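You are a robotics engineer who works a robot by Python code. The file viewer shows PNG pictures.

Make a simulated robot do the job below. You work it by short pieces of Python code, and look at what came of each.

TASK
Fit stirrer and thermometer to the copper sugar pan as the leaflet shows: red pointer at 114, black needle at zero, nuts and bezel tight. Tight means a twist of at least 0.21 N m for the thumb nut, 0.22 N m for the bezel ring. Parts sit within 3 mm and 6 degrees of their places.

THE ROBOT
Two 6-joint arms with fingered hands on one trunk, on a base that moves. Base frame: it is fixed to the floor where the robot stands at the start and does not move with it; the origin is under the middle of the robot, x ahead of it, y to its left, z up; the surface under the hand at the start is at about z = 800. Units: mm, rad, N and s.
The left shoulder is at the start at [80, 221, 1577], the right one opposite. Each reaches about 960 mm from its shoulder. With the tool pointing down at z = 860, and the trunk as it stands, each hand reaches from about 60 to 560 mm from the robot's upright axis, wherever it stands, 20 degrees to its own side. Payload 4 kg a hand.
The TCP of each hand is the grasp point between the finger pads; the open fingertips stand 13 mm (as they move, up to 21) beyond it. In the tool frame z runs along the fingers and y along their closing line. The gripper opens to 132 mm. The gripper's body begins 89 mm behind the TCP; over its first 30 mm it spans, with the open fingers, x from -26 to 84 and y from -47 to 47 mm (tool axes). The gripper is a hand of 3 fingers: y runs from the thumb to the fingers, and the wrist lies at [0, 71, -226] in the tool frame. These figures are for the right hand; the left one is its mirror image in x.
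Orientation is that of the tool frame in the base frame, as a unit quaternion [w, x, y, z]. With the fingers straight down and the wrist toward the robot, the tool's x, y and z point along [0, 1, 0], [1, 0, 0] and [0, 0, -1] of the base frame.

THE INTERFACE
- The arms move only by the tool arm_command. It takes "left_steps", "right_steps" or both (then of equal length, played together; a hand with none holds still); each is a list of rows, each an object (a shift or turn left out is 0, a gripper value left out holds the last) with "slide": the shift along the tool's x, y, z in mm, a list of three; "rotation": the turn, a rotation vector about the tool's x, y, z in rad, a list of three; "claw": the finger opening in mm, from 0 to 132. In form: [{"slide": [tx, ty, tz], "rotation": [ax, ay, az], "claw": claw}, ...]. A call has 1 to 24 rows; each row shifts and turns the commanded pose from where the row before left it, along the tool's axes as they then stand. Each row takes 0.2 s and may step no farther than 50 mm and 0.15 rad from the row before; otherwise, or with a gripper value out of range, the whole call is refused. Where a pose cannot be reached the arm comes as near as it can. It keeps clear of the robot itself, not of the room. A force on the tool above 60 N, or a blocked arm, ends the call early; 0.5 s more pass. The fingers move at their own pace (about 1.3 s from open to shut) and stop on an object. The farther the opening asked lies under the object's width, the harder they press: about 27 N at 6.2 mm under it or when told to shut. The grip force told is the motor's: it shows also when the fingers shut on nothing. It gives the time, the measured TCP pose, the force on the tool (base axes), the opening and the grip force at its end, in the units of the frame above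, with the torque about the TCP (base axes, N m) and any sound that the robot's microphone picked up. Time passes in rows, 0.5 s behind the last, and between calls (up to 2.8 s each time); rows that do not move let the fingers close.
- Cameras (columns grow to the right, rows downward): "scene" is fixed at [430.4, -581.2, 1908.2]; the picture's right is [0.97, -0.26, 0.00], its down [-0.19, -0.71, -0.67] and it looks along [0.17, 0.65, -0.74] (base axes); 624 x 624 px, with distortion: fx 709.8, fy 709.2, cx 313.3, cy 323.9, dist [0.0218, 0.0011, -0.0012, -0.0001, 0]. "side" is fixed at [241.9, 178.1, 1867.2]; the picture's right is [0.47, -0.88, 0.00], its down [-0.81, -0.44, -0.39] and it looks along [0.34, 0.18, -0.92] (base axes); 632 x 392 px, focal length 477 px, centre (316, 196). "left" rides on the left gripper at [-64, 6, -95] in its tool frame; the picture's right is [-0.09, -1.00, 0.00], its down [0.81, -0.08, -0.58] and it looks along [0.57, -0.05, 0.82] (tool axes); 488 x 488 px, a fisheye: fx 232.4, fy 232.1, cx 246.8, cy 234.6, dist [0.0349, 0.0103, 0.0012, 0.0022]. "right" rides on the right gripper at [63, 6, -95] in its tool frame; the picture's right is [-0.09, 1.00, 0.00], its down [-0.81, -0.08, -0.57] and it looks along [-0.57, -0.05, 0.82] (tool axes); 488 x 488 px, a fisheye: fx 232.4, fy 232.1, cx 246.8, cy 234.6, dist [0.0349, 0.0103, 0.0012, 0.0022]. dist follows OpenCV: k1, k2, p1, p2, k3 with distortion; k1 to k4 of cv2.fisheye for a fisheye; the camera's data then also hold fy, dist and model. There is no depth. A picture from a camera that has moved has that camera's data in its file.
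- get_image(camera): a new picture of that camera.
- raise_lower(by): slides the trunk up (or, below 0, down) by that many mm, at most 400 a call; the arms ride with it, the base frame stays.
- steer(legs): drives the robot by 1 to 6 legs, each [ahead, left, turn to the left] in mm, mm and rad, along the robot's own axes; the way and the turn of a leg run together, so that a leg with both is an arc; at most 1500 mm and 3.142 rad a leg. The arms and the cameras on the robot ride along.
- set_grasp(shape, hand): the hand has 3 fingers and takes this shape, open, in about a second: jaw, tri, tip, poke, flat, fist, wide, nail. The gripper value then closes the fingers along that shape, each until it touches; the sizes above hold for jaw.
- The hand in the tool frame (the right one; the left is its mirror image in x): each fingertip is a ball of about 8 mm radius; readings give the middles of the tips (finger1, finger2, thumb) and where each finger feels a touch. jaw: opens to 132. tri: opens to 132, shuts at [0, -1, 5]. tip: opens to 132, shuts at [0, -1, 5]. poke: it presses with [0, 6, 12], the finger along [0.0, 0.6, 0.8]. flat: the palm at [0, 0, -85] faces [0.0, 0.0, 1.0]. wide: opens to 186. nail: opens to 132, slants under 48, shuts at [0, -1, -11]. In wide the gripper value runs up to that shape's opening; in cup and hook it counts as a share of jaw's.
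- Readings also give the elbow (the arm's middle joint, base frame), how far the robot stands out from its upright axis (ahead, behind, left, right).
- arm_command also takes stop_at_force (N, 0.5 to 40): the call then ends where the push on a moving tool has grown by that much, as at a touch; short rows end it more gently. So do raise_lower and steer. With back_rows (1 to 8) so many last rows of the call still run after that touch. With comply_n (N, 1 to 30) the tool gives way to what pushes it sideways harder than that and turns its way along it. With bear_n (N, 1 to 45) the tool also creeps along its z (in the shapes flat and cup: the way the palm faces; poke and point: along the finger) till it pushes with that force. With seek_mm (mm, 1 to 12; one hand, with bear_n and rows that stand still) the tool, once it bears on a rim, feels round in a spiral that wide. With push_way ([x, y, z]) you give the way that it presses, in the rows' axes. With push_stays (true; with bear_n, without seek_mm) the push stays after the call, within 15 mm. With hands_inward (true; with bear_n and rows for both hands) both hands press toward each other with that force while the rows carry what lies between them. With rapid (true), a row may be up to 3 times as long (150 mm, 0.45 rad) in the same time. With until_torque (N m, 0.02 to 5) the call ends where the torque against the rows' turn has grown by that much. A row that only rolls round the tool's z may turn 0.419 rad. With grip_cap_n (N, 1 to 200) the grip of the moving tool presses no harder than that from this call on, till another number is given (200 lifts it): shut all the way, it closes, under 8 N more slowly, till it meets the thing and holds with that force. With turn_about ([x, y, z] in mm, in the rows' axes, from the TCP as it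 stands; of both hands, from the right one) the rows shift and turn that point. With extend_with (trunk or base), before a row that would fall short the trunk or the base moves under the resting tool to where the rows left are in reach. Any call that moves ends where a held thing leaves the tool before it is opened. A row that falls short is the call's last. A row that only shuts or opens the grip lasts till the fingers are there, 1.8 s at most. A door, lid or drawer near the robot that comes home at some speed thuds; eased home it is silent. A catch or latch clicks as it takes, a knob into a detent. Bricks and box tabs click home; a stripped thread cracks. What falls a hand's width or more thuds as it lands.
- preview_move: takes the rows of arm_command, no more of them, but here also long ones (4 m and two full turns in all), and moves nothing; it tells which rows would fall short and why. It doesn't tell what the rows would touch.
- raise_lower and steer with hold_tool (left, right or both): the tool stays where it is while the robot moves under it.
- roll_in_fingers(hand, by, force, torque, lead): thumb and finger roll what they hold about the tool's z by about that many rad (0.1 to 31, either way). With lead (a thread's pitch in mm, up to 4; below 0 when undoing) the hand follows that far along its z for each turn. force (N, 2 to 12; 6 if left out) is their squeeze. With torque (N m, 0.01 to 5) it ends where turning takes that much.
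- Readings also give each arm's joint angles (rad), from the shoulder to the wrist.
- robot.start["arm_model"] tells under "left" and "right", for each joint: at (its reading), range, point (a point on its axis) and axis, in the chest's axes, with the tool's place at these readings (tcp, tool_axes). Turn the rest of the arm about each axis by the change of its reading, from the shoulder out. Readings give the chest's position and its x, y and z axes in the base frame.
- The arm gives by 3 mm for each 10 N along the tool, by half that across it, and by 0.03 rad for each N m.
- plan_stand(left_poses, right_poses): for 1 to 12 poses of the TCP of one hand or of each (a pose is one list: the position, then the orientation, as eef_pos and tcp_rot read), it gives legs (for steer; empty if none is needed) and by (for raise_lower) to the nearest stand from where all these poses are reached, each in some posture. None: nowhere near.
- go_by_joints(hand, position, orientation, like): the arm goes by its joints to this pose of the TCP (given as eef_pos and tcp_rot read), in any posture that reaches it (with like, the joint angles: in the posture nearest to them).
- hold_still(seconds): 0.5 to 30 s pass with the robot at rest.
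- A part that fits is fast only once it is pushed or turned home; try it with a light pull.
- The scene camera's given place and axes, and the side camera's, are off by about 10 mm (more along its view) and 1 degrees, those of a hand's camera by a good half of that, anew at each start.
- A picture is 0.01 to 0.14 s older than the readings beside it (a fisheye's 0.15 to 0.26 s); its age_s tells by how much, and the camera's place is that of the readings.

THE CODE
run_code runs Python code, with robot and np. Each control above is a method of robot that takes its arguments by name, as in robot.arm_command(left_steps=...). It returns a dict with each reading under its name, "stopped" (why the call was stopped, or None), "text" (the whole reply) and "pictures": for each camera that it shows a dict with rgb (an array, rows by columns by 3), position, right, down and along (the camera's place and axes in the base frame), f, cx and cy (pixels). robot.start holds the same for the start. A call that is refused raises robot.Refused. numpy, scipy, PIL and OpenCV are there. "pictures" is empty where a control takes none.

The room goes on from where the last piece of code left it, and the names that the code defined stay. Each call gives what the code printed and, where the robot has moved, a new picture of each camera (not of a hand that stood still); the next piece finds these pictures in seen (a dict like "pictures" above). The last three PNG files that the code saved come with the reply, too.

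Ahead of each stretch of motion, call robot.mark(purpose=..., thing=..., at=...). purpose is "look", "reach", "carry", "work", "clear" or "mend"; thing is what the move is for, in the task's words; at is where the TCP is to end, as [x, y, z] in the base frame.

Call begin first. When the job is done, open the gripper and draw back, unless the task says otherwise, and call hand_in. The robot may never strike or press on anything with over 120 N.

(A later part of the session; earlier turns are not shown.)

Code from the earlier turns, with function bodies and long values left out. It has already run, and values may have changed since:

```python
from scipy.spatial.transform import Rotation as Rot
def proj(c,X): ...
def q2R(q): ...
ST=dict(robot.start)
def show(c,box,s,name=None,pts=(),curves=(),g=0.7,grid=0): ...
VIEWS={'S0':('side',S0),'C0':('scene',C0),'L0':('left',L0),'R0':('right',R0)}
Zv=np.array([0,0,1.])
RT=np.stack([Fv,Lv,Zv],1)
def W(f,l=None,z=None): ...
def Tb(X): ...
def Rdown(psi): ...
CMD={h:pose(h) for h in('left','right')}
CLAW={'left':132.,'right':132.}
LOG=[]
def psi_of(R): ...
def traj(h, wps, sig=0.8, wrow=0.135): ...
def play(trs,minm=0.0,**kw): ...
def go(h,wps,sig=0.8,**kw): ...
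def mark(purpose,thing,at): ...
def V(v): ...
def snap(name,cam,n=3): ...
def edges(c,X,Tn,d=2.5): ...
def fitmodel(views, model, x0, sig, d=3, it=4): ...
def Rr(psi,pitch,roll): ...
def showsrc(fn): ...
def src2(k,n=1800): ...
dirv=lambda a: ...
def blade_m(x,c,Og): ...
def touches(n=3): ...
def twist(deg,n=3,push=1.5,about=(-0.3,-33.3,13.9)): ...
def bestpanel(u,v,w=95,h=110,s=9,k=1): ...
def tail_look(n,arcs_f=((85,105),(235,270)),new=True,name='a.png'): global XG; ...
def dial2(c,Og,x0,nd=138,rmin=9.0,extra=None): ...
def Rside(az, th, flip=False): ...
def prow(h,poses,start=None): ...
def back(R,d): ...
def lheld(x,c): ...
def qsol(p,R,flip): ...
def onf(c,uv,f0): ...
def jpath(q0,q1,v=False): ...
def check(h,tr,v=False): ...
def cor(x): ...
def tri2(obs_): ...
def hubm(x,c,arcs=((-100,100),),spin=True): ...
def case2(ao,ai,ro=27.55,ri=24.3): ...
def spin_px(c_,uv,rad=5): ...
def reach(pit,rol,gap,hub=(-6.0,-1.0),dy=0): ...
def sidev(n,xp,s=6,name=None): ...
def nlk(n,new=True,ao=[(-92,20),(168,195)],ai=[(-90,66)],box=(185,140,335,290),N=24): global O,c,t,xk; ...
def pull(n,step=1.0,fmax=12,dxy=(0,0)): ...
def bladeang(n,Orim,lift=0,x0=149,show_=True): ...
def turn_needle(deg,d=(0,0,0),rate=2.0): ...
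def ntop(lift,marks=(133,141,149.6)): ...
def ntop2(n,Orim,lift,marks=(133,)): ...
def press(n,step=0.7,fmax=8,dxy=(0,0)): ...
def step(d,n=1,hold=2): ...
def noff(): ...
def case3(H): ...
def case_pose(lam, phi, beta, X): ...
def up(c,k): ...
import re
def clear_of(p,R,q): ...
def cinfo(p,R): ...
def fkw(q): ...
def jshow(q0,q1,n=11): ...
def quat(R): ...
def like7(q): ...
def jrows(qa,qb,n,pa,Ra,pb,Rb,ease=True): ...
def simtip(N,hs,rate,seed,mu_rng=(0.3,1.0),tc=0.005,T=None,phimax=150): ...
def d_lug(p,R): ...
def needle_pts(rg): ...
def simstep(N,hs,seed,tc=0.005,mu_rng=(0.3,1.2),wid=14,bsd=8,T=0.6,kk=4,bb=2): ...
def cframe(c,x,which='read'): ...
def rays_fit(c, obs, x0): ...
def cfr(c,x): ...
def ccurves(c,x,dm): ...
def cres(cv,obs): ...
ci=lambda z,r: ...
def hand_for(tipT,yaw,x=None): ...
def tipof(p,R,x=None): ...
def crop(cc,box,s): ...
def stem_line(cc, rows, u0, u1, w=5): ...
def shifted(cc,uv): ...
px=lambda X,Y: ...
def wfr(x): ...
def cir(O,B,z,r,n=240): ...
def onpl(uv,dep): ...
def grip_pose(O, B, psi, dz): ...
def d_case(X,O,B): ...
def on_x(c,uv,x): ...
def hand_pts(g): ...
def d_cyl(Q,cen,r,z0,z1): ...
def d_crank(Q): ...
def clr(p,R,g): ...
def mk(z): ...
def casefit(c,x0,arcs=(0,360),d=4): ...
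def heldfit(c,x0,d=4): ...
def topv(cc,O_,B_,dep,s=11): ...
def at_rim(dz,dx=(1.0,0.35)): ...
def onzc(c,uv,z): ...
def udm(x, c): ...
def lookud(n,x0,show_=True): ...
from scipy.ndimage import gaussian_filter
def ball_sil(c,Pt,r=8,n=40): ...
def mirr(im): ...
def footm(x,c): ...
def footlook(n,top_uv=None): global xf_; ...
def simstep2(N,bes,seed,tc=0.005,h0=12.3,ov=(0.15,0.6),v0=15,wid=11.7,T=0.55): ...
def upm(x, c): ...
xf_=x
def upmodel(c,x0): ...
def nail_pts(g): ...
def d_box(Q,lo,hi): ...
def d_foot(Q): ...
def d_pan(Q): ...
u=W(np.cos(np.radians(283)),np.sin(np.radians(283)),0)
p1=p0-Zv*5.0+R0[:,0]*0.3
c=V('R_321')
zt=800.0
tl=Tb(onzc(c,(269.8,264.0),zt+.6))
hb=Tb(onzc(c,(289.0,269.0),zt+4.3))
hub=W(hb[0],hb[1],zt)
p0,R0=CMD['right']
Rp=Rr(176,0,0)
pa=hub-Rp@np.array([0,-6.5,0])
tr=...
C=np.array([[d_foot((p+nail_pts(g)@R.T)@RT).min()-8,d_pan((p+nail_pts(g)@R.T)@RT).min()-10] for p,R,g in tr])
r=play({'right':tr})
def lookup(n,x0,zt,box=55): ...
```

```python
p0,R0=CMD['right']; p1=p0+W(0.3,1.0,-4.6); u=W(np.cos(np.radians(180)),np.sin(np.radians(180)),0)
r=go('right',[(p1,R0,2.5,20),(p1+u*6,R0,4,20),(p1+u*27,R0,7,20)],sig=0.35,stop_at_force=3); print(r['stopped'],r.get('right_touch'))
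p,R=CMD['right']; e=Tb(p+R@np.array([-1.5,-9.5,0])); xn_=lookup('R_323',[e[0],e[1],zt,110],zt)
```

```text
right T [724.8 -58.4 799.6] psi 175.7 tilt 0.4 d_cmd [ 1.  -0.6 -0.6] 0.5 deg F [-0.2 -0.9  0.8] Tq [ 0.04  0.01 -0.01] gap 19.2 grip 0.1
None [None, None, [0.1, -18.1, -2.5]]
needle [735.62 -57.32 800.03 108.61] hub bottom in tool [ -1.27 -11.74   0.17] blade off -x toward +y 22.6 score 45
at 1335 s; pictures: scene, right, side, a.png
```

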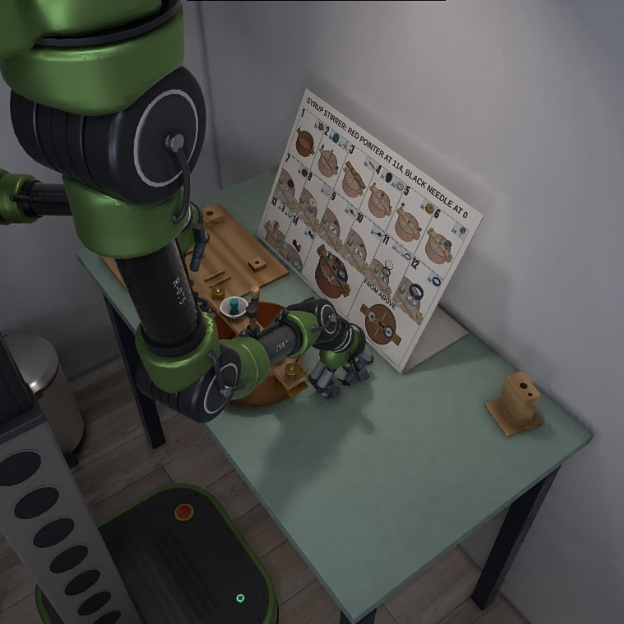

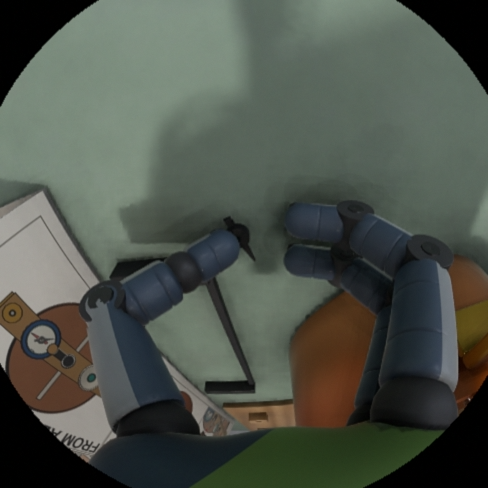

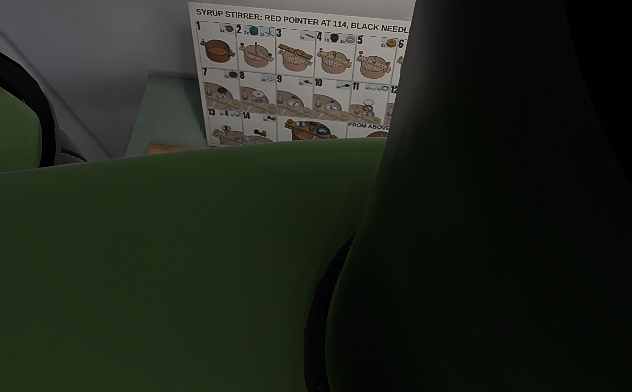

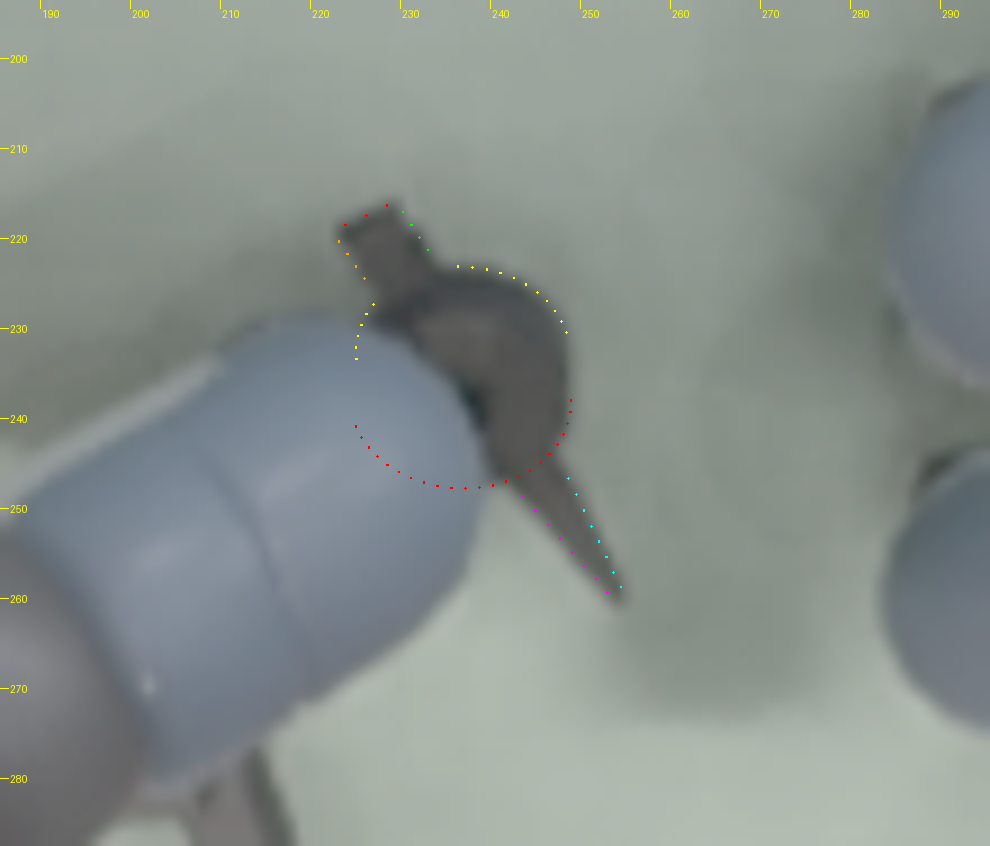

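```python
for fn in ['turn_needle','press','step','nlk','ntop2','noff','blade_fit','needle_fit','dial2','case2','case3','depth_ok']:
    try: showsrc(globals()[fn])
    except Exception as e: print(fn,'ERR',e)
for i,r in enumerate(LOG):
    if 1195<r['clock']<1244:
        R=q2R(r['left_tcp_rot']); print(i,r['clock'],Tb(np.array(r['left_eef_pos'])).round(1),'psi %.0f'%psi_of(R),np.degrees(Rot.from_matrix(Rdown(psi_of(R)).T@R).as_rotvec()).round(1)[:2],r['left_finger_gap'],r['left_grip_force'],r.get('left_touch'),Tb(np.array(r['left_wrist_force'])).round(1),re.findall(r'heard[^\n]*',r['text']))
```

```text
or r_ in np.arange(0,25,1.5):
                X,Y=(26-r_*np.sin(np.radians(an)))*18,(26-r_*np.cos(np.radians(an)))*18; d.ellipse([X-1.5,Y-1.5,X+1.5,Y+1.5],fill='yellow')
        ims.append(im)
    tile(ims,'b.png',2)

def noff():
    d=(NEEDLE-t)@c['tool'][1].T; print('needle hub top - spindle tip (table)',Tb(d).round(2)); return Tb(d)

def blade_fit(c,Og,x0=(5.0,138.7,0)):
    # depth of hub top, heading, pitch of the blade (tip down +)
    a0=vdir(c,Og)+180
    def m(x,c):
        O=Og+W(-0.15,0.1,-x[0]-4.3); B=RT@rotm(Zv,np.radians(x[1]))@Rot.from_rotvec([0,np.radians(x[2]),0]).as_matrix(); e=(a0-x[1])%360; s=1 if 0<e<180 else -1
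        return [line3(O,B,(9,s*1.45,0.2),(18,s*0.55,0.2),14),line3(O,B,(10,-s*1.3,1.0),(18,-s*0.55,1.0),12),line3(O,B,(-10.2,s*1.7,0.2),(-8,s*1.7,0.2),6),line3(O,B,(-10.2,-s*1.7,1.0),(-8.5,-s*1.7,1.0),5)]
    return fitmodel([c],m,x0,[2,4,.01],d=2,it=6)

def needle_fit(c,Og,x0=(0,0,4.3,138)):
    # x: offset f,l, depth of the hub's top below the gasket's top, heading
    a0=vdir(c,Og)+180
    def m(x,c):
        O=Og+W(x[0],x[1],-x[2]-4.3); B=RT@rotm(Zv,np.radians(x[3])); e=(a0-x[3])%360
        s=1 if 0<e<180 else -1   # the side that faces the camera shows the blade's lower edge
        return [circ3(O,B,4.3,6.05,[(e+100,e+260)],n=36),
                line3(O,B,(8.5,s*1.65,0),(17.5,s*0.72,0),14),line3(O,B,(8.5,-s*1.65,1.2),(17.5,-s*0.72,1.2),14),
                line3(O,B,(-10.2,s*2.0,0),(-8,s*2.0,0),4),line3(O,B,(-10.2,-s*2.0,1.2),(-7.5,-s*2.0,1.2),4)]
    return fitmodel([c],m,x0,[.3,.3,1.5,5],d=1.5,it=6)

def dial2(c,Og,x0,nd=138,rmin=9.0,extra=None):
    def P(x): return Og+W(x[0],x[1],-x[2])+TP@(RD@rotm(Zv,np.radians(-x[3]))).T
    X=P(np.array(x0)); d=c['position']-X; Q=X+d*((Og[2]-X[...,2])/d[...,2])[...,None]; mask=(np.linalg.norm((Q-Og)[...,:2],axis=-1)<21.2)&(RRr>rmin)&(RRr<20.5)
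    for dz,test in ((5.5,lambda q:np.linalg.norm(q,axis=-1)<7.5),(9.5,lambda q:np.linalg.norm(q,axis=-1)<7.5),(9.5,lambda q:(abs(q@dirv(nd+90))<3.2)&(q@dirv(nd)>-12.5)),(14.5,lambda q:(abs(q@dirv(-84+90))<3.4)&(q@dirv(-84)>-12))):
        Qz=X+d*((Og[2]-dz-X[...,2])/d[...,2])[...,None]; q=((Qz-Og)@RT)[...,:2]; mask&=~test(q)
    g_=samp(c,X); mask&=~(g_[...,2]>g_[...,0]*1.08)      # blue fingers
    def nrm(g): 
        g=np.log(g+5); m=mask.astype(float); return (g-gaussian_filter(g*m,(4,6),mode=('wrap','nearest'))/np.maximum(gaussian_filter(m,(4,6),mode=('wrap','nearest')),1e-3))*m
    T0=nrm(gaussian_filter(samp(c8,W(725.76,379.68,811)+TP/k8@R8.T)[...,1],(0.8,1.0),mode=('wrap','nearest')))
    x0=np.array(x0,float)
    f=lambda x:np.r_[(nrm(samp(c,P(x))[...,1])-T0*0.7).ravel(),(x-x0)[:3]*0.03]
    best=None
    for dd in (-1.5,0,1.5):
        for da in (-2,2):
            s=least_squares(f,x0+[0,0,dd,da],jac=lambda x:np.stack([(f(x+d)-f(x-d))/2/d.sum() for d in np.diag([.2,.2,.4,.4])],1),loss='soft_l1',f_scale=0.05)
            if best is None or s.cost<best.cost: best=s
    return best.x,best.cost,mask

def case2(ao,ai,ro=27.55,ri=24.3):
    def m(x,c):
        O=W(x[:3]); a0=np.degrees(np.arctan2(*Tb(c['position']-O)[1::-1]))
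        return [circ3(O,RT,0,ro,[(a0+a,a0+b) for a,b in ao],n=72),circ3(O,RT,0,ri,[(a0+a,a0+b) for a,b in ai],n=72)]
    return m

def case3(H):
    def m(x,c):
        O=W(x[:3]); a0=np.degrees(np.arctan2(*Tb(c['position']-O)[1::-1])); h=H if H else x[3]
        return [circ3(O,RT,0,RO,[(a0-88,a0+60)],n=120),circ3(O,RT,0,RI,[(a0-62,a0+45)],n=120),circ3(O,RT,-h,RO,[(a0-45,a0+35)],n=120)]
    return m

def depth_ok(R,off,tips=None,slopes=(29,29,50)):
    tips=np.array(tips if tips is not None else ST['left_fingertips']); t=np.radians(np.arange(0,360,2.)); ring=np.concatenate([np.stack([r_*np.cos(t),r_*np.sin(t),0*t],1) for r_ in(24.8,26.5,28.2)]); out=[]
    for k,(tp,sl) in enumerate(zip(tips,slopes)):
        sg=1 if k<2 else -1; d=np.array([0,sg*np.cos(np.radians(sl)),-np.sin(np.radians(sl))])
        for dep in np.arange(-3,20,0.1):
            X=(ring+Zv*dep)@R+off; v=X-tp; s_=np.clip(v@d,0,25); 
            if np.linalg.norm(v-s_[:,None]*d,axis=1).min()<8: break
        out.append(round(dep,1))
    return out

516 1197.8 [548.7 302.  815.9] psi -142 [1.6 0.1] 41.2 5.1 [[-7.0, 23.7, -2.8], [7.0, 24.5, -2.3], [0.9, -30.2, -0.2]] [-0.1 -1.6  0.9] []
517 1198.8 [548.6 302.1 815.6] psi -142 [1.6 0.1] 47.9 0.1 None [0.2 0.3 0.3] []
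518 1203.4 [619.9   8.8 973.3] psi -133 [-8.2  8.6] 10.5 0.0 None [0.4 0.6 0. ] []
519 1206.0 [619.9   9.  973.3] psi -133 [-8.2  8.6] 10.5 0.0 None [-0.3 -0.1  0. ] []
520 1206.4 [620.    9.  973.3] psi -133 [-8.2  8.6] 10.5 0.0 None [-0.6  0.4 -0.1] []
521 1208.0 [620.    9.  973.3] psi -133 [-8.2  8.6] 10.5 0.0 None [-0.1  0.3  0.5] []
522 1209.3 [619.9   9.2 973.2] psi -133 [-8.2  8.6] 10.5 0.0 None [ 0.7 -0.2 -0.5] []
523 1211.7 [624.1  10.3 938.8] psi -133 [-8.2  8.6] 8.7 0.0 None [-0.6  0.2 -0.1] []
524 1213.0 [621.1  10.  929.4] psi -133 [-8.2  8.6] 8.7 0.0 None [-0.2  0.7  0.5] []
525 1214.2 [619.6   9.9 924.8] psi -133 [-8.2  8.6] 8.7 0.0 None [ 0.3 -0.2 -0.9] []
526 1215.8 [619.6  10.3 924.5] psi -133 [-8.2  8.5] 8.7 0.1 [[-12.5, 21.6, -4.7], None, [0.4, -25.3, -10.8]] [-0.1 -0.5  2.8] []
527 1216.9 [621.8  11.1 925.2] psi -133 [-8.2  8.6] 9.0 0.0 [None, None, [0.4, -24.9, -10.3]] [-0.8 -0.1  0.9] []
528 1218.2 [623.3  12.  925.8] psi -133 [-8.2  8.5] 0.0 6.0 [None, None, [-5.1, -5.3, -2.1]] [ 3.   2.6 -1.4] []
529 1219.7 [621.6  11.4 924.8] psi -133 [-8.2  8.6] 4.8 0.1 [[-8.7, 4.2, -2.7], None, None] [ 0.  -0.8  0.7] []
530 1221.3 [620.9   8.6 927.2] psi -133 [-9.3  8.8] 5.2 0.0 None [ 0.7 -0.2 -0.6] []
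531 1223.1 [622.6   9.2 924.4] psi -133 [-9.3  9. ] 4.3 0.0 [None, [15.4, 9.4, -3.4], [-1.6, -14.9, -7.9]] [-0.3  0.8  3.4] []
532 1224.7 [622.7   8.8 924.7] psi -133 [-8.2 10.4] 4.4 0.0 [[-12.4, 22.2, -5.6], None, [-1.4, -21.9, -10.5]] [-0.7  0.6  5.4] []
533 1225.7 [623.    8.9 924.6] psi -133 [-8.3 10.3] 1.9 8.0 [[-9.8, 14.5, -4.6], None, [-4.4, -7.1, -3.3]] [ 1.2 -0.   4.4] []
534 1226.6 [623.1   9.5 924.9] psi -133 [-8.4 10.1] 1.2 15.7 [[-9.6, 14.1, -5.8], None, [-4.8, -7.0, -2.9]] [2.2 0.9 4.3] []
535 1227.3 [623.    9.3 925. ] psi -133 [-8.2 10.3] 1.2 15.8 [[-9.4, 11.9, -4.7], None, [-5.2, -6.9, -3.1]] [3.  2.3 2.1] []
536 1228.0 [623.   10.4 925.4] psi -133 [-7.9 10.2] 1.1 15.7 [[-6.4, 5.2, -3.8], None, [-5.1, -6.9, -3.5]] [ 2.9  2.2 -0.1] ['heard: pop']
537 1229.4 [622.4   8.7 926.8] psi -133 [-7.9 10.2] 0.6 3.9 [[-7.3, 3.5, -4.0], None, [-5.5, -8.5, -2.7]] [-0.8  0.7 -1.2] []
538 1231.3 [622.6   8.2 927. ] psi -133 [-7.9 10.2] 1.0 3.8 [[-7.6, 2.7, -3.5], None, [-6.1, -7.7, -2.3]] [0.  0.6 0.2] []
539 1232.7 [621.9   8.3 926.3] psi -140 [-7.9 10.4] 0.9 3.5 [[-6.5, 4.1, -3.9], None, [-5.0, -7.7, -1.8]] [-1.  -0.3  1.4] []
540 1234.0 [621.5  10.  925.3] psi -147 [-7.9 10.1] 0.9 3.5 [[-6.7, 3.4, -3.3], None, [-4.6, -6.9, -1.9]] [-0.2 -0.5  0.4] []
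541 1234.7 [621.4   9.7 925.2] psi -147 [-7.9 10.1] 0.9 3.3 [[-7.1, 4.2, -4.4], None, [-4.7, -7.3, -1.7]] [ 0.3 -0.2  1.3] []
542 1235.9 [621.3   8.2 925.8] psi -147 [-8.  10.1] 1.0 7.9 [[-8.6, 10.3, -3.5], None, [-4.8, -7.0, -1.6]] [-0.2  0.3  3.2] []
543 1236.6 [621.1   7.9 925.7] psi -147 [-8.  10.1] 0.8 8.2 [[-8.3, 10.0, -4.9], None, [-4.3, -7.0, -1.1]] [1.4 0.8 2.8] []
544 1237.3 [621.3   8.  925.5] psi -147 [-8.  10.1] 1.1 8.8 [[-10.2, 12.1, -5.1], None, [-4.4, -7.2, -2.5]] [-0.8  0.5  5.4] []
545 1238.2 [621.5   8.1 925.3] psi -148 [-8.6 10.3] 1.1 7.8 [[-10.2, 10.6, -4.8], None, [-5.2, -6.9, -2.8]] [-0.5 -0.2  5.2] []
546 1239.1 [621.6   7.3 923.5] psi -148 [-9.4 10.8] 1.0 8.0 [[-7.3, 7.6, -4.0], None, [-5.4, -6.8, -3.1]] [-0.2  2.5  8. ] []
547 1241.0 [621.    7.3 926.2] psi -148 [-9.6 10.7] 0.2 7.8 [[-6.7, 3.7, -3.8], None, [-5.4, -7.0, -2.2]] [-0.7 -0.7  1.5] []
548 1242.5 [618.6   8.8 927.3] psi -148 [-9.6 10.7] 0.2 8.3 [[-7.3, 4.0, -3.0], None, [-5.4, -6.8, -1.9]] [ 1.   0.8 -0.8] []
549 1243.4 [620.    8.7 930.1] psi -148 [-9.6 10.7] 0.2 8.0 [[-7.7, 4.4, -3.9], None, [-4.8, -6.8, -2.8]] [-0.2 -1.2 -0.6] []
at 1335 s; pictures: none, as the robot has not moved
```

```python
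for i in range(476,492):
    r=LOG[i]; R=q2R(r['left_tcp_rot']); p=np.array(r['left_eef_pos']); tt=r.get('left_touch')
    print(i,r['clock'],Tb(p).round(1),'psi %.0f'%psi_of(R),np.degrees(Rot.from_matrix(Rdown(psi_of(R)).T@R).as_rotvec()).round(1)[:2],r['left_shape'],r['left_finger_gap'],tt,[Tb(p+R@np.array(t)).round(1) for t in (tt or []) if t],Tb(np.array(r['left_wrist_force'])).round(1),re.findall(r'heard[^\n]*',r['text']))
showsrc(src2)
```

```text
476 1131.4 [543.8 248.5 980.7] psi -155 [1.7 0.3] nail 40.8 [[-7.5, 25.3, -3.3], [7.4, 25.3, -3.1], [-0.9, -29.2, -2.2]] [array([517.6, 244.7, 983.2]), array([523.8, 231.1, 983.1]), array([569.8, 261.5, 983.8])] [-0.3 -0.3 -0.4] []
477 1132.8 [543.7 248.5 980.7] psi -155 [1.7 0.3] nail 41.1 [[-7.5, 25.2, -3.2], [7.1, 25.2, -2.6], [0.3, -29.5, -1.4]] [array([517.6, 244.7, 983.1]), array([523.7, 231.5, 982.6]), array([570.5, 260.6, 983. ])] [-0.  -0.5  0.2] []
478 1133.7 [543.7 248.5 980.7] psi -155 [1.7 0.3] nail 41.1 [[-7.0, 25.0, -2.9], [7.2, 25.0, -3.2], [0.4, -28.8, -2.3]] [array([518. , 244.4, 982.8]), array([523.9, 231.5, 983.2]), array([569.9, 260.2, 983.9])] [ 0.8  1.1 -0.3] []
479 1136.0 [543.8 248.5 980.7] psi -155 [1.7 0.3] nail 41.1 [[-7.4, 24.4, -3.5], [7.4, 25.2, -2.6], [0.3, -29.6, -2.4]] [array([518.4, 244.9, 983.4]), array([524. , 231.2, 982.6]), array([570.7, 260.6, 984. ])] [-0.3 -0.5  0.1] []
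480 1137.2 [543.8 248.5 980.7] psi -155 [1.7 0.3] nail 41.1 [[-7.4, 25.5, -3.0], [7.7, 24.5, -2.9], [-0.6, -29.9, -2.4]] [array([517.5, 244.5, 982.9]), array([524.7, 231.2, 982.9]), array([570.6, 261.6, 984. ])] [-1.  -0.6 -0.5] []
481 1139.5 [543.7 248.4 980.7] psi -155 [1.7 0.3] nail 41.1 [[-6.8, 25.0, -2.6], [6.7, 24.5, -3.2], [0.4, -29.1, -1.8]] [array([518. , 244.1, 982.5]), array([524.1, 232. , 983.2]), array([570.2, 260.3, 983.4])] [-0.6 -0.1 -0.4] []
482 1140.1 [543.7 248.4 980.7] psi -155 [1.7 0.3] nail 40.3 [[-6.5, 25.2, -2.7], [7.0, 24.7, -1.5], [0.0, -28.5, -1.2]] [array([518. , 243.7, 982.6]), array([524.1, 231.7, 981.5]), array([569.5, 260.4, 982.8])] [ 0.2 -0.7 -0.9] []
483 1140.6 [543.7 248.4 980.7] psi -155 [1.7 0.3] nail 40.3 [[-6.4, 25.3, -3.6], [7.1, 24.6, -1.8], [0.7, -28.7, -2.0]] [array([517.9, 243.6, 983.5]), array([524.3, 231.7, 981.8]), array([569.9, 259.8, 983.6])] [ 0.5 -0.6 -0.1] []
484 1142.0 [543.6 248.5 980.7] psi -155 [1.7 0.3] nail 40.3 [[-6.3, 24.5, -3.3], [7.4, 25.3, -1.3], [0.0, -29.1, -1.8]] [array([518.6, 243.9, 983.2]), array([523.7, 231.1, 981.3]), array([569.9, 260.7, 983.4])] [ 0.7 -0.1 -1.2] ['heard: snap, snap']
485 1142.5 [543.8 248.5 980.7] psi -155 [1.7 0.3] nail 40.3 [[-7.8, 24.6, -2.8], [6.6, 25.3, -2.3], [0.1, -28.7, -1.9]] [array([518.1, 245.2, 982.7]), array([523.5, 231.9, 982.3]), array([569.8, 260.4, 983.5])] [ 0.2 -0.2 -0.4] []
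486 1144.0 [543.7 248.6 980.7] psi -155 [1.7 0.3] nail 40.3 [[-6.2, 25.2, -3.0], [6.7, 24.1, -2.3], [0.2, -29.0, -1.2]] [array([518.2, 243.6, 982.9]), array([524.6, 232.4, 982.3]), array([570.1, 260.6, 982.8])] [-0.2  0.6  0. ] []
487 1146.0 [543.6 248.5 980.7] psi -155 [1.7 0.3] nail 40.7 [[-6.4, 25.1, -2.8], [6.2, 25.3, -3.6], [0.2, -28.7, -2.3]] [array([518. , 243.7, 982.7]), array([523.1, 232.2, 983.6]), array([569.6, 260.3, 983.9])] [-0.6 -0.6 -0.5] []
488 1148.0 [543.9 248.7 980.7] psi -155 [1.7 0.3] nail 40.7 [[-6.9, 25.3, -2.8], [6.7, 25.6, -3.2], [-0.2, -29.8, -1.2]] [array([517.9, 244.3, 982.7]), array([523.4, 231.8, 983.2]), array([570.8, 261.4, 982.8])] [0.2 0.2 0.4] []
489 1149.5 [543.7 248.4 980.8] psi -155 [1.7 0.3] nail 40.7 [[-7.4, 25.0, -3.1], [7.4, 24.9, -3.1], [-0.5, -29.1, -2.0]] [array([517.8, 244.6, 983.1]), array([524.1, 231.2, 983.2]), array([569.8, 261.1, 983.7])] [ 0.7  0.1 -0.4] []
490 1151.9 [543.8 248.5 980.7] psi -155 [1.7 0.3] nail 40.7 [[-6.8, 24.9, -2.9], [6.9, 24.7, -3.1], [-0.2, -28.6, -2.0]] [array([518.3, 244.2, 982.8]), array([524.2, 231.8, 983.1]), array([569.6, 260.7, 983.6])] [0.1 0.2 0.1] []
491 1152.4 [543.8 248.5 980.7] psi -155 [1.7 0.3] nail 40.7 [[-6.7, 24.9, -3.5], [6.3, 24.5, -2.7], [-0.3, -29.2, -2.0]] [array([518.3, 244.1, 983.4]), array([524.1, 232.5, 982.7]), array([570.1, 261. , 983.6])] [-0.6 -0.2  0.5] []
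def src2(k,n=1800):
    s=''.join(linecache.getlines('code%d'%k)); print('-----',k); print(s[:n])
at 1335 s; pictures: none, as the robot has not moved
```

```python
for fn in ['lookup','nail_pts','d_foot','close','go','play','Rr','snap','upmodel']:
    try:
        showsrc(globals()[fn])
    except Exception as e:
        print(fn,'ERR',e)
print(Tb(CMD['right'][0]), psi_of(CMD['right'][1]), CLAW, xn_, zt)
```

```text
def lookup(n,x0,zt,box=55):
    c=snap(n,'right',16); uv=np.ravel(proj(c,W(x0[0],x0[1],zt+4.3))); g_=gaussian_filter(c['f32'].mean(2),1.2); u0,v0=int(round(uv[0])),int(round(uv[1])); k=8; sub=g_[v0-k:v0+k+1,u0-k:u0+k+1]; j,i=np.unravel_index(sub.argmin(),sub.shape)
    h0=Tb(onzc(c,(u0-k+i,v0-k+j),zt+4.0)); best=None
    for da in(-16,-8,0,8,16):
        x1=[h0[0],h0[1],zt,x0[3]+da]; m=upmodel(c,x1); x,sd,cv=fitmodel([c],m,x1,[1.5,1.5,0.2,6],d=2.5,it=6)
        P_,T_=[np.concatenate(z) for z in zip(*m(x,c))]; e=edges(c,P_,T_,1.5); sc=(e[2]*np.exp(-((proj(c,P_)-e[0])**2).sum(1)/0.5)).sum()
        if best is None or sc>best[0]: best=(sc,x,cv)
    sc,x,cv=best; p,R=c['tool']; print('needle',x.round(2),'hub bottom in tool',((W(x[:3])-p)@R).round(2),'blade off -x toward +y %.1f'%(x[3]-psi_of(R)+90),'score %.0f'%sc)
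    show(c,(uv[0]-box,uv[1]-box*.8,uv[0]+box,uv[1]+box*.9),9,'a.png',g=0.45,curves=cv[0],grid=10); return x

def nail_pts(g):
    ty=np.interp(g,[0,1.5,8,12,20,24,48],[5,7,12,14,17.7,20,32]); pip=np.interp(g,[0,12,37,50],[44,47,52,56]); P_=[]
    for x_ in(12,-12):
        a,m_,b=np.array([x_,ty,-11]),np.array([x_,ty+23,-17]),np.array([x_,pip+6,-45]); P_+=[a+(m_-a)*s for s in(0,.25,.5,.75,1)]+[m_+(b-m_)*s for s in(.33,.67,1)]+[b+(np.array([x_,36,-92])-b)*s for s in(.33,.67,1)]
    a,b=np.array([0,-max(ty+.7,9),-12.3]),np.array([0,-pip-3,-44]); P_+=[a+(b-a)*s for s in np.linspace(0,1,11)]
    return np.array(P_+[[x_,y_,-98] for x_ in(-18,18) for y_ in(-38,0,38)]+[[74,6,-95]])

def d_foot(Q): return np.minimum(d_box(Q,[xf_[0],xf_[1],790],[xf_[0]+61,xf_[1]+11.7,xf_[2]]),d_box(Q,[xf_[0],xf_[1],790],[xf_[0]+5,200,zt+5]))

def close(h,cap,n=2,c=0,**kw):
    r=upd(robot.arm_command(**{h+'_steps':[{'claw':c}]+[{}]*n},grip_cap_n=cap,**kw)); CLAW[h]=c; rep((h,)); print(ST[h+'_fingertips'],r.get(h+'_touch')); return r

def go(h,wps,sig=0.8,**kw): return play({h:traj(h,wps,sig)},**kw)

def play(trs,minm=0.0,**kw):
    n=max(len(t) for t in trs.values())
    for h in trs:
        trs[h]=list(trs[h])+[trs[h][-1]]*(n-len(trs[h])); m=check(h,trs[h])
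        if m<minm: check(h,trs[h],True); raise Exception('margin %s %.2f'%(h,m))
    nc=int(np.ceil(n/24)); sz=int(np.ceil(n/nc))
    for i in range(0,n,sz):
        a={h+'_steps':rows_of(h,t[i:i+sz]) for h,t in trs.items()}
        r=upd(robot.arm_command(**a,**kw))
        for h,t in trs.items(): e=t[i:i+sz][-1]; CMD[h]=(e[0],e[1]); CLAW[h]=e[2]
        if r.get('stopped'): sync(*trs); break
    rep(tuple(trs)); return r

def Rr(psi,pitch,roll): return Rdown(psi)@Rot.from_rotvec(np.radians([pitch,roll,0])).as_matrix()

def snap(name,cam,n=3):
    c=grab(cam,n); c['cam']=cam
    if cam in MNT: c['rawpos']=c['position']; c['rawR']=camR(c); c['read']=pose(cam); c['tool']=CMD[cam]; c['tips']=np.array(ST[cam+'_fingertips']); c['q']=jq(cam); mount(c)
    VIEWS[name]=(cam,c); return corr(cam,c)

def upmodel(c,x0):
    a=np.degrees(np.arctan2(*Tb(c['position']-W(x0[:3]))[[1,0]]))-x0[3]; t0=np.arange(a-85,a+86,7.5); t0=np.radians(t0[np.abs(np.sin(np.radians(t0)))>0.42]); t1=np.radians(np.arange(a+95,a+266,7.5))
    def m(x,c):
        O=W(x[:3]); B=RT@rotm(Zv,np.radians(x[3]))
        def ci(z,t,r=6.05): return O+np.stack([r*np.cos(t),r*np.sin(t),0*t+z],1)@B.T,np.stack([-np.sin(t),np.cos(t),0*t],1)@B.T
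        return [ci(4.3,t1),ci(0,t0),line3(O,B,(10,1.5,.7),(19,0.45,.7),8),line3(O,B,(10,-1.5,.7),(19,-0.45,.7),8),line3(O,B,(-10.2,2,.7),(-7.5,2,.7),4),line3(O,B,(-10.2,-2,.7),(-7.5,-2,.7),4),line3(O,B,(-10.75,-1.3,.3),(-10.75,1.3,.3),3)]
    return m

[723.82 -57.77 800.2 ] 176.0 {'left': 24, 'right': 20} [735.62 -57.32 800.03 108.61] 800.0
at 1335 s; pictures: none, as the robot has not moved
```

```python
x=lookup('R_324',xn_,zt,box=70)
c=VIEWS['R_324'][1]
show(c,(0,0,488,488),2,'b.png',g=0.55)
print(type(LOG[476]), len(LOG))
for i in range(470,494):
    e=LOG[i]
    print(i, str(e)[:420].replace('\n',' '))
```

```text
980.7]\nleft_tcp_rot: [-0.013, 0.93, -0.368, 0.008]\nleft_wrist_force: [-0.5, 0.4, -0.4]\nleft_mean force: [0.22, -0.28, -0.12]\nleft_wrist_torque: [0.01, 0.0, -0.01]\nleft_finger_gap: 40.8\nleft_grip_force: 4.9\nleft_shape: nail\nleft_fingertips: [[-11.6, 29.4, -10.7], [11.7, 29.1, -9.4], [-0.4, -28.9, -11.6]]\nleft_touch: [[-7.3, 25.1, -3.4], [6
476 {'stopped': None, 'text': "clock: 1131.4\nleft_eef_pos: [411.1, 434.1, 980.7]\nleft_tcp_rot: [-0.013, 0.93, -0.368, 0.008]\nleft_wrist_force: [-0.2, -0.4, -0.4]\nleft_wrist_torque: [0.01, 0.0, -0.01]\nleft_finger_gap: 40.8\nleft_grip_force: 5.0\nleft_shape: nail\nleft_fingertips: [[-11.6, 29.4, -10.7], [11.7, 29.1, -9.4], [-0.4, -28.9, -11.6]]\nleft_touch: [[-7.5, 25.3, -3.3], [7.4, 25.3, -3.1], [-0.9, -29.2, -2.2]]\
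477 {'stopped': None, 'text': "clock: 1132.8\nleft_eef_pos: [411.0, 434.1, 980.7]\nleft_tcp_rot: [-0.013, 0.93, -0.368, 0.008]\nleft_wrist_force: [0.2, -0.5, 0.2]\nleft_wrist_torque: [0.0, 0.02, -0.02]\nleft_finger_gap: 41.1\nleft_grip_force: 4.8\nleft_shape: nail\nleft_fingertips: [[-11.6, 29.4, -10.7], [12.5, 28.9, -11.0], [-0.4, -28.9, -11.6]]\nleft_touch: [[-7.5, 25.2, -3.2], [7.1, 25.2, -2.6], [0.3, -29.5, -1.4]]\nl
478 {'stopped': None, 'text': 'clock: 1133.7\nleft_eef_pos: [411.0, 434.1, 980.7]\nleft_tcp_rot: [-0.013, 0.93, -0.368, 0.008]\nleft_wrist_force: [0.3, 1.3, -0.3]\nleft_wrist_torque: [0.0, 0.02, 0.03]\nleft_finger_gap: 41.1\nleft_grip_force: 5.1\nleft_shape: nail\nleft_fingertips: [[-11.6, 29.4, -10.7], [12.5, 28.9, -11.0], [-0.4, -28.9, -11.6]]\nleft_touch: [[-7.0, 25.0, -2.9], [7.2, 25.0, -3.2], [0.4, -28.8, -2.3]]\nle
479 {'stopped': None, 'text': "clock: 1136.0\nleft_eef_pos: [411.1, 434.1, 980.7]\nleft_tcp_rot: [-0.013, 0.93, -0.368, 0.008]\nleft_wrist_force: [-0.1, -0.6, 0.1]\nleft_wrist_torque: [-0.03, 0.0, -0.02]\nleft_finger_gap: 41.1\nleft_grip_force: 5.1\nleft_shape: nail\nleft_fingertips: [[-11.6, 29.4, -10.7], [12.5, 28.9, -11.0], [-0.4, -28.9, -11.6]]\nleft_touch: [[-7.4, 24.4, -3.5], [7.4, 25.2, -2.6], [0.3, -29.6, -2.4]]\
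480 {'stopped': None, 'text': "clock: 1137.2\nleft_eef_pos: [411.1, 434.1, 980.7]\nleft_tcp_rot: [-0.013, 0.93, -0.368, 0.008]\nleft_wrist_force: [-0.7, -0.9, -0.5]\nleft_wrist_torque: [0.02, 0.02, -0.01]\nleft_finger_gap: 41.1\nleft_grip_force: 4.9\nleft_shape: nail\nleft_fingertips: [[-11.6, 29.4, -10.7], [12.5, 28.9, -11.0], [-0.4, -28.9, -11.6]]\nleft_touch: [[-7.4, 25.5, -3.0], [7.7, 24.5, -2.9], [-0.6, -29.9, -2.4]
481 {'stopped': "stopped in row 9 (right hand): the force on the tool changed by as much as was asked; the commanded pose now lies on the row's line, as far along as the tool got", 'text': "clock: 1139.5\nleft_eef_pos: [411.0, 434.0, 980.7]\nleft_tcp_rot: [-0.013, 0.93, -0.368, 0.008]\nleft_wrist_force: [-0.5, -0.3, -0.4]\nleft_wrist_torque: [0.0, -0.03, 0.0]\nleft_finger_gap: 41.1\nleft_grip_force: 5.0\nleft_shape: nail
482 {'stopped': None, 'text': 'clock: 1140.1\nleft_eef_pos: [411.0, 434.0, 980.7]\nleft_tcp_rot: [-0.013, 0.93, -0.368, 0.008]\nleft_wrist_force: [0.5, -0.6, -0.9]\nleft_mean force: [0.07, 0.21, -0.26]\nleft_wrist_torque: [-0.02, 0.0, 0.05]\nleft_finger_gap: 40.3\nleft_grip_force: 4.9\nleft_shape: nail\nleft_fingertips: [[-11.6, 29.4, -10.7], [12.2, 28.4, -9.7], [-0.4, -28.9, -11.6]]\nleft_touch: [[-6.5, 25.2, -2.7], [7.
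483 {'stopped': None, 'text': 'clock: 1140.6\nleft_eef_pos: [411.0, 434.0, 980.7]\nleft_tcp_rot: [-0.013, 0.93, -0.368, 0.008]\nleft_wrist_force: [0.7, -0.4, -0.1]\nleft_mean force: [0.05, 0.04, 0.2]\nleft_wrist_torque: [0.01, 0.0, 0.03]\nleft_finger_gap: 40.3\nleft_grip_force: 4.7\nleft_shape: nail\nleft_fingertips: [[-11.6, 29.4, -10.7], [12.2, 28.4, -9.7], [-0.4, -28.9, -11.6]]\nleft_touch: [[-6.4, 25.3, -3.6], [7.1, 
484 {'stopped': None, 'text': "clock: 1142.0\nleft_eef_pos: [410.9, 434.0, 980.7]\nleft_tcp_rot: [-0.013, 0.93, -0.368, 0.008]\nleft_wrist_force: [0.7, 0.2, -1.2]\nleft_wrist_torque: [-0.03, -0.02, 0.0]\nleft_finger_gap: 40.3\nleft_grip_force: 4.9\nleft_shape: nail\nleft_fingertips: [[-11.6, 29.4, -10.7], [12.2, 28.4, -9.7], [-0.4, -28.9, -11.6]]\nleft_touch: [[-6.3, 24.5, -3.3], [7.4, 25.3, -1.3], [0.0, -29.1, -1.8]]\nl
485 {'stopped': None, 'text': 'clock: 1142.5\nleft_eef_pos: [411.1, 434.1, 980.7]\nleft_tcp_rot: [-0.013, 0.93, -0.368, 0.008]\nleft_wrist_force: [0.3, -0.1, -0.4]\nleft_mean force: [0.17, -0.25, -0.22]\nleft_wrist_torque: [-0.03, 0.0, -0.01]\nleft_finger_gap: 40.3\nleft_grip_force: 5.1\nleft_shape: nail\nleft_fingertips: [[-11.6, 29.4, -10.7], [12.2, 28.4, -9.7], [-0.4, -28.9, -11.6]]\nleft_touch: [[-7.8, 24.6, -2.8], [
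486 {'stopped': None, 'text': "clock: 1144.0\nleft_eef_pos: [411.0, 434.2, 980.7]\nleft_tcp_rot: [-0.013, 0.93, -0.368, 0.008]\nleft_wrist_force: [-0.4, 0.5, 0.0]\nleft_mean force: [0.3, 0.05, -0.09]\nleft_wrist_torque: [0.0, -0.01, 0.0]\nleft_finger_gap: 40.3\nleft_grip_force: 4.8\nleft_shape: nail\nleft_fingertips: [[-11.6, 29.4, -10.7], [12.2, 28.4, -9.7], [-0.4, -28.9, -11.6]]\nleft_touch: [[-6.2, 25.2, -3.0], [6.7, 
487 {'stopped': None, 'text': "clock: 1146.0\nleft_eef_pos: [410.9, 434.0, 980.7]\nleft_tcp_rot: [-0.013, 0.93, -0.368, 0.008]\nleft_wrist_force: [-0.3, -0.8, -0.5]\nleft_mean force: [-0.25, 0.14, -0.84]\nleft_wrist_torque: [0.02, 0.05, -0.03]\nleft_finger_gap: 40.7\nleft_grip_force: 4.8\nleft_shape: nail\nleft_fingertips: [[-11.6, 29.4, -10.7], [11.9, 29.1, -10.6], [-0.4, -28.9, -11.6]]\nleft_touch: [[-6.4, 25.1, -2.8],
488 {'stopped': None, 'text': "clock: 1148.0\nleft_eef_pos: [411.1, 434.3, 980.7]\nleft_tcp_rot: [-0.013, 0.93, -0.368, 0.008]\nleft_wrist_force: [0.1, 0.3, 0.4]\nleft_wrist_torque: [-0.02, 0.02, -0.01]\nleft_finger_gap: 40.7\nleft_grip_force: 4.8\nleft_shape: nail\nleft_fingertips: [[-11.6, 29.4, -10.7], [11.9, 29.1, -10.6], [-0.4, -28.9, -11.6]]\nleft_touch: [[-6.9, 25.3, -2.8], [6.7, 25.6, -3.2], [-0.2, -29.8, -1.2]]\
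489 {'stopped': None, 'text': "clock: 1149.5\nleft_eef_pos: [411.0, 434.0, 980.8]\nleft_tcp_rot: [-0.013, 0.93, -0.368, 0.008]\nleft_wrist_force: [0.6, 0.4, -0.4]\nleft_wrist_torque: [0.02, 0.0, 0.02]\nleft_finger_gap: 40.7\nleft_grip_force: 4.7\nleft_shape: nail\nleft_fingertips: [[-11.6, 29.4, -10.7], [11.9, 29.1, -10.6], [-0.4, -28.9, -11.6]]\nleft_touch: [[-7.4, 25.0, -3.1], [7.4, 24.9, -3.1], [-0.5, -29.1, -2.0]]\nl
490 {'stopped': "stopped in row 9 (right hand): the force on the tool changed by as much as was asked; the commanded pose now lies on the row's line, as far along as the tool got", 'text': "clock: 1151.9\nleft_eef_pos: [411.1, 434.1, 980.7]\nleft_tcp_rot: [-0.013, 0.93, -0.368, 0.008]\nleft_wrist_force: [0.0, 0.2, 0.1]\nleft_wrist_torque: [0.0, 0.03, 0.0]\nleft_finger_gap: 40.7\nleft_grip_force: 4.9\nleft_shape: nail\nle
491 {'stopped': None, 'text': 'clock: 1152.4\nleft_eef_pos: [411.1, 434.1, 980.7]\nleft_tcp_rot: [-0.013, 0.93, -0.368, 0.008]\nleft_wrist_force: [-0.5, -0.4, 0.5]\nleft_mean force: [-0.2, -0.1, 0.03]\nleft_wrist_torque: [0.03, 0.0, 0.0]\nleft_finger_gap: 40.7\nleft_grip_force: 5.1\nleft_shape: nail\nleft_fingertips: [[-11.6, 29.4, -10.7], [11.9, 29.1, -10.6], [-0.4, -28.9, -11.6]]\nleft_touch: [[-6.7, 24.9, -3.5], [6.3,
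492 {'stopped': None, 'text': 'clock: 1152.9\nleft_eef_pos: [411.0, 433.9, 980.8]\nleft_tcp_rot: [-0.013, 0.93, -0.368, 0.008]\nleft_wrist_force: [-0.3, 0.5, -0.5]\nleft_mean force: [-0.21, 0.04, -0.56]\nleft_wrist_torque: [-0.02, 0.0, 0.04]\nleft_finger_gap: 40.7\nleft_grip_force: 4.9\nleft_shape: nail\nleft_fingertips: [[-11.6, 29.4, -10.7], [11.9, 29.1, -10.6], [-0.4, -28.9, -11.6]]\nleft_touch: [[-7.4, 25.4, -3.8], [
493 {'stopped': None, 'text': "clock: 1154.1\nleft_eef_pos: [411.0, 433.7, 980.8]\nleft_tcp_rot: [-0.013, 0.93, -0.368, 0.008]\nleft_wrist_force: [0.0, -1.3, 0.7]\nleft_wrist_torque: [0.01, 0.0, 0.02]\nleft_finger_gap: 40.7\nleft_grip_force: 5.3\nleft_shape: nail\nleft_fingertips: [[-11.6, 29.4, -10.7], [11.9, 29.1, -10.6], [-0.4, -28.9, -11.6]]\nleft_touch: [[-7.6, 25.1, -3.1], [6.5, 25.2, -2.0], [0.2, -28.8, -2.0]]\nle
at 1335 s; pictures: a.png, b.png
```

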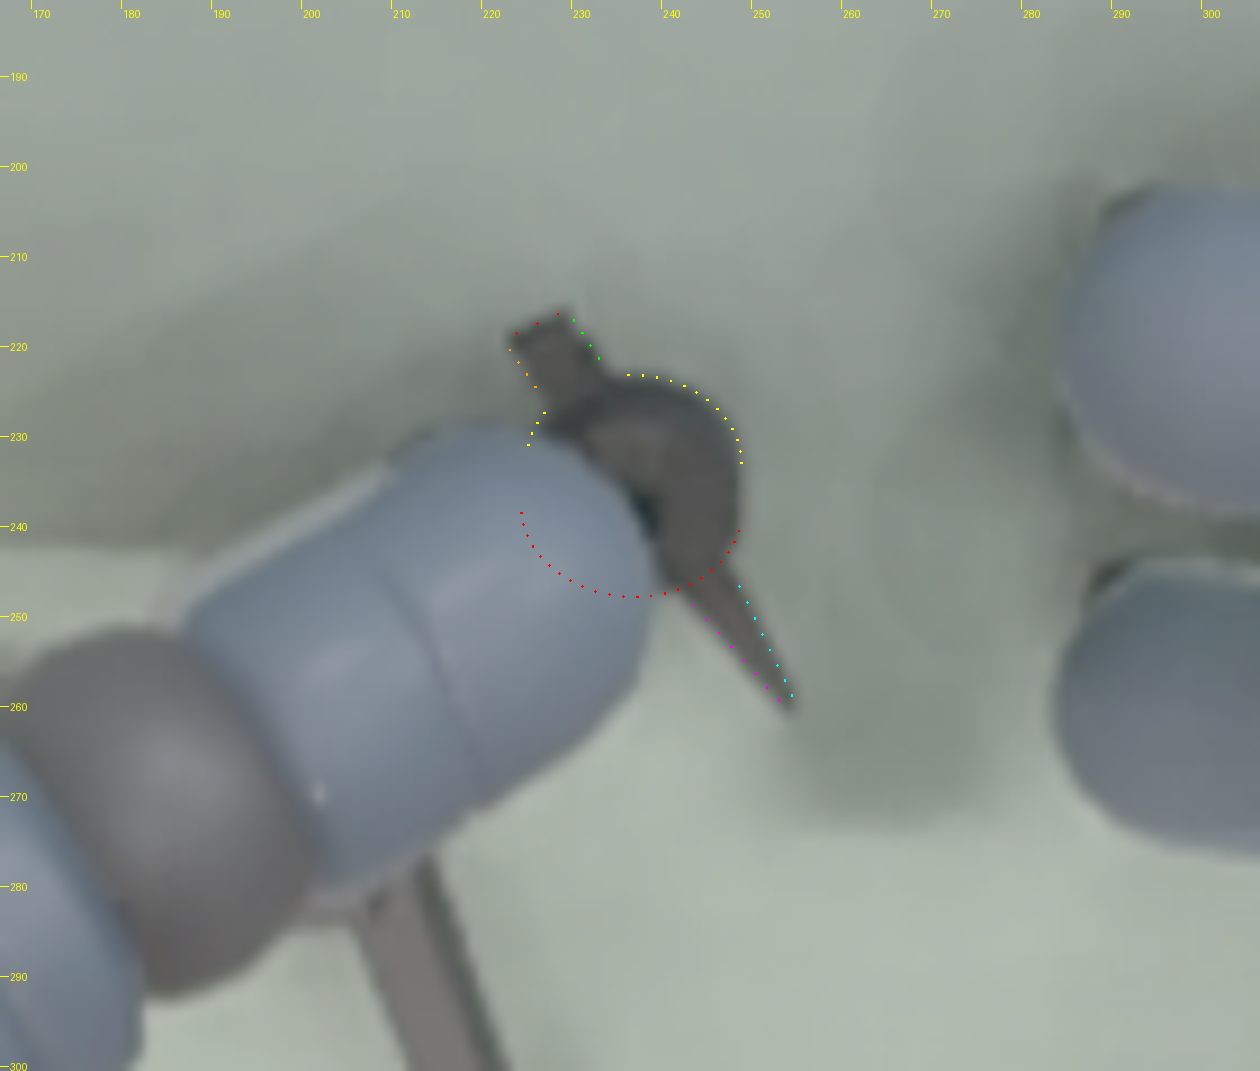

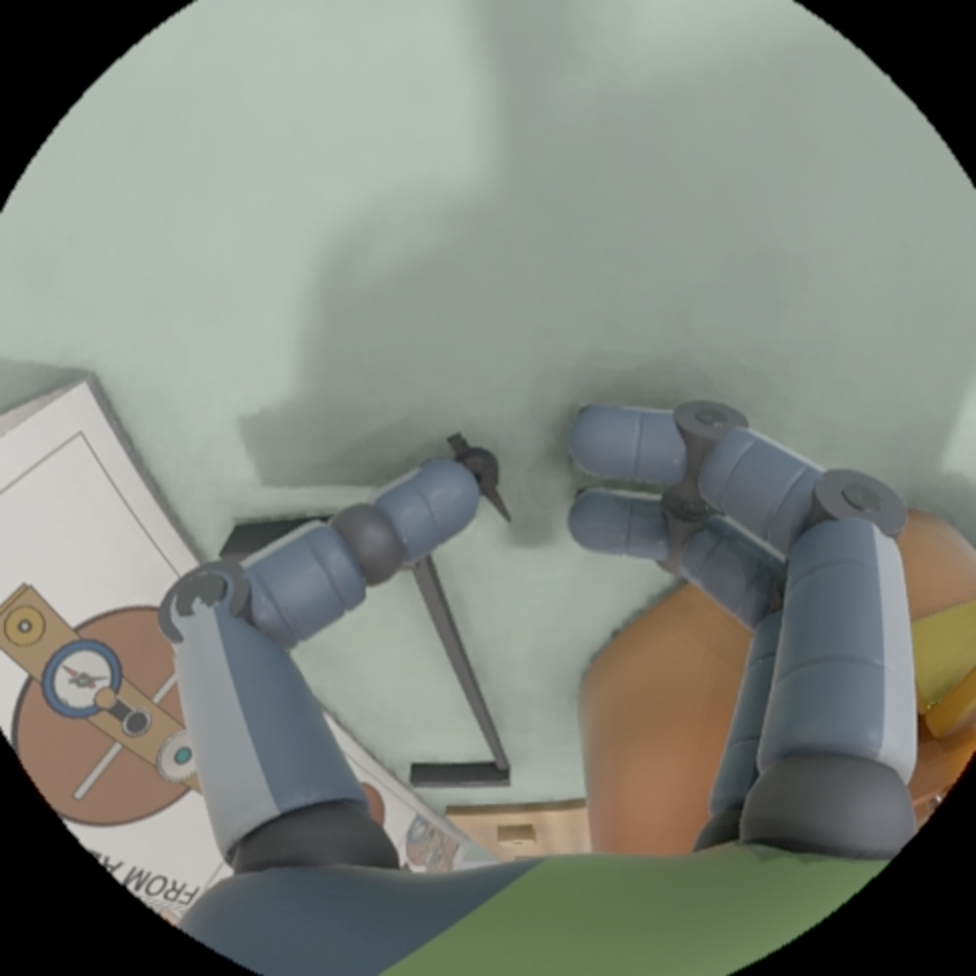

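```python
from scipy.spatial.transform import Rotation as Rot
def q2R(q): return Rot.from_quat([q[1],q[2],q[3],q[0]]).as_matrix()
def lrow(i,h):
    e=LOG[i]; p=np.array(e[h+'_eef_pos']); R=q2R(e[h+'_tcp_rot']); ps=psi_of(R); rv=np.degrees(Rot.from_matrix(Rdown(ps).T@R).as_rotvec())
    F=e.get(h+'_mean force',e.get(h+'_wrist_force'))
    print(i,e['clock'],Tb(p).round(1),'psi %.0f'%ps,rv[:2].round(1),'gap',e[h+'_finger_gap'],e[h+'_shape'],'F',F,'touch',e.get(h+'_touch'),'STOP' if e['stopped'] else '',[v for k,v in e.items() if 'sound' in k or 'hear' in k])
for i in range(474,494): lrow(i,'right')
print(LOG[484]['text'][-300:])
print(ST['right_fingertips'],ST.get('right_touch'))
```

```text
474 1129.7 [564.9  19.1 941.1] psi 178 [ 0.  -0.2] gap 88.6 jaw F [-0.05, 0.04, 0.79] touch [None, None, [-0.3, -55.5, 11.1]]  []
475 1130.2 [565.   19.1 941.1] psi 178 [ 0.  -0.2] gap 88.2 jaw F [0.18, 0.27, 0.66] touch [None, None, [0.4, -56.1, 12.1]]  []
476 1131.4 [564.3  19.5 941. ] psi 178 [ 0.2 -0.1] gap 90.7 jaw F [0.9, 0.0, 0.5] touch [None, None, [0.7, -57.1, 13.7]]  []
477 1132.8 [562.8  19.3 961.8] psi 178 [ 0.1 -0.2] gap 90.2 jaw F [-0.5, 0.6, -0.7] touch None  []
478 1133.7 [562.9  19.3 961.9] psi 178 [ 0.  -0.2] gap 130.8 tip F [0.3, 0.4, -0.1] touch None  []
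479 1136.0 [584.1  16.6 953.1] psi -176 [-0.1 -0.1] gap 46.1 tip F [0.5, -1.0, -0.1] touch None  []
480 1137.2 [584.3  14.3 947.8] psi -176 [-0.1 -0.1] gap 46.1 tip F [0.1, 0.0, 0.1] touch None  []
481 1139.5 [584.6  12.9 943.1] psi -176 [0. 0.] gap 46.2 tip F [0.4, -0.3, 1.5] touch [None, None, [-0.1, -34.8, 14.1]] STOP []
482 1140.1 [584.6  12.9 943.1] psi -176 [0. 0.] gap 46.2 tip F [0.2, -0.33, 0.75] touch [None, None, [0.0, -34.9, 13.7]]  []
483 1140.6 [584.6  12.9 943.1] psi -176 [0. 0.] gap 46.2 tip F [-0.08, -0.24, 0.53] touch [None, None, [-0.4, -35.4, 13.8]]  []
484 1142.0 [585.2  18.7 943.2] psi 175 [-0.1  0.1] gap 46.3 tip F [-0.4, -0.9, -0.6] touch [None, None, [-0.9, -36.1, 14.8]]  ['snap, snap']
485 1142.5 [584.7  18.4 943. ] psi 175 [-0.1  0.2] gap 46.9 tip F [-0.18, 0.04, 0.07] touch None  []
486 1144.0 [585.3  23.4 943.2] psi 169 [0. 0.] gap 44.8 tip F [0.12, -0.41, 1.06] touch [None, None, [1.4, -34.8, 15.1]]  []
487 1146.0 [587.4  27.2 941.6] psi 161 [ 0.4 -0.1] gap 45.9 tip F [-0.11, -0.48, 5.71] touch [None, None, [0.6, -34.8, 13.7]]  []
488 1148.0 [573.3  24.8 941. ] psi 161 [-0.1 -0.1] gap 45.6 tip F [-0.2, 0.2, 0.9] touch [None, None, [2.9, -25.2, 7.5]]  []
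489 1149.5 [573.9  25.3 936.8] psi 161 [-0.1  0.1] gap 45.6 tip F [-0.8, -2.2, 0.8] touch [None, None, [-5.0, -37.2, 12.2]]  []
490 1151.9 [574.5  26.3 936.7] psi 161 [-0.   0.2] gap 46.2 tip F [-0.1, -1.9, 0.4] touch [None, None, [-4.2, -36.9, 10.9]] STOP []
491 1152.4 [574.6  26.4 936.4] psi 161 [-0.   0.2] gap 47.7 tip F [-0.1, -1.51, 0.01] touch [None, None, [-4.6, -35.9, 9.9]]  []
492 1152.9 [574.5  26.2 936.8] psi 161 [-0.   0.2] gap 46.1 tip F [-0.31, -1.63, 0.04] touch [None, None, [-4.6, -35.9, 10.8]]  []
493 1154.1 [574.7  26.4 936.8] psi 161 [-0.   0.2] gap 46.0 tip F [0.2, -2.5, 0.2] touch [None, None, [-4.4, -36.0, 11.2]]  []
ool's z of: [1.222, -0.698]
trunk travel left (down, up): [-836.0, 4.0]
robot x, y, heading: [240.6, 142.5, 0.369]
stands out: [380.0, 290.0, 364.0, 356.0]
chest position: [239.6, 142.7, 1583.3]
chest axes: [[0.9305, 0.3664, -0.0001], [-0.3664, 0.9305, -0.0002], [0.0, 0.0003, 1.0]]
heard: snap, snap
[[12.3, 17.3, -9.8], [-11.6, 17.9, -10.7], [-0.1, -18.7, -11.6]] [None, None, [0.1, -18.1, -2.5]]
at 1335 s; pictures: none, as the robot has not moved
```

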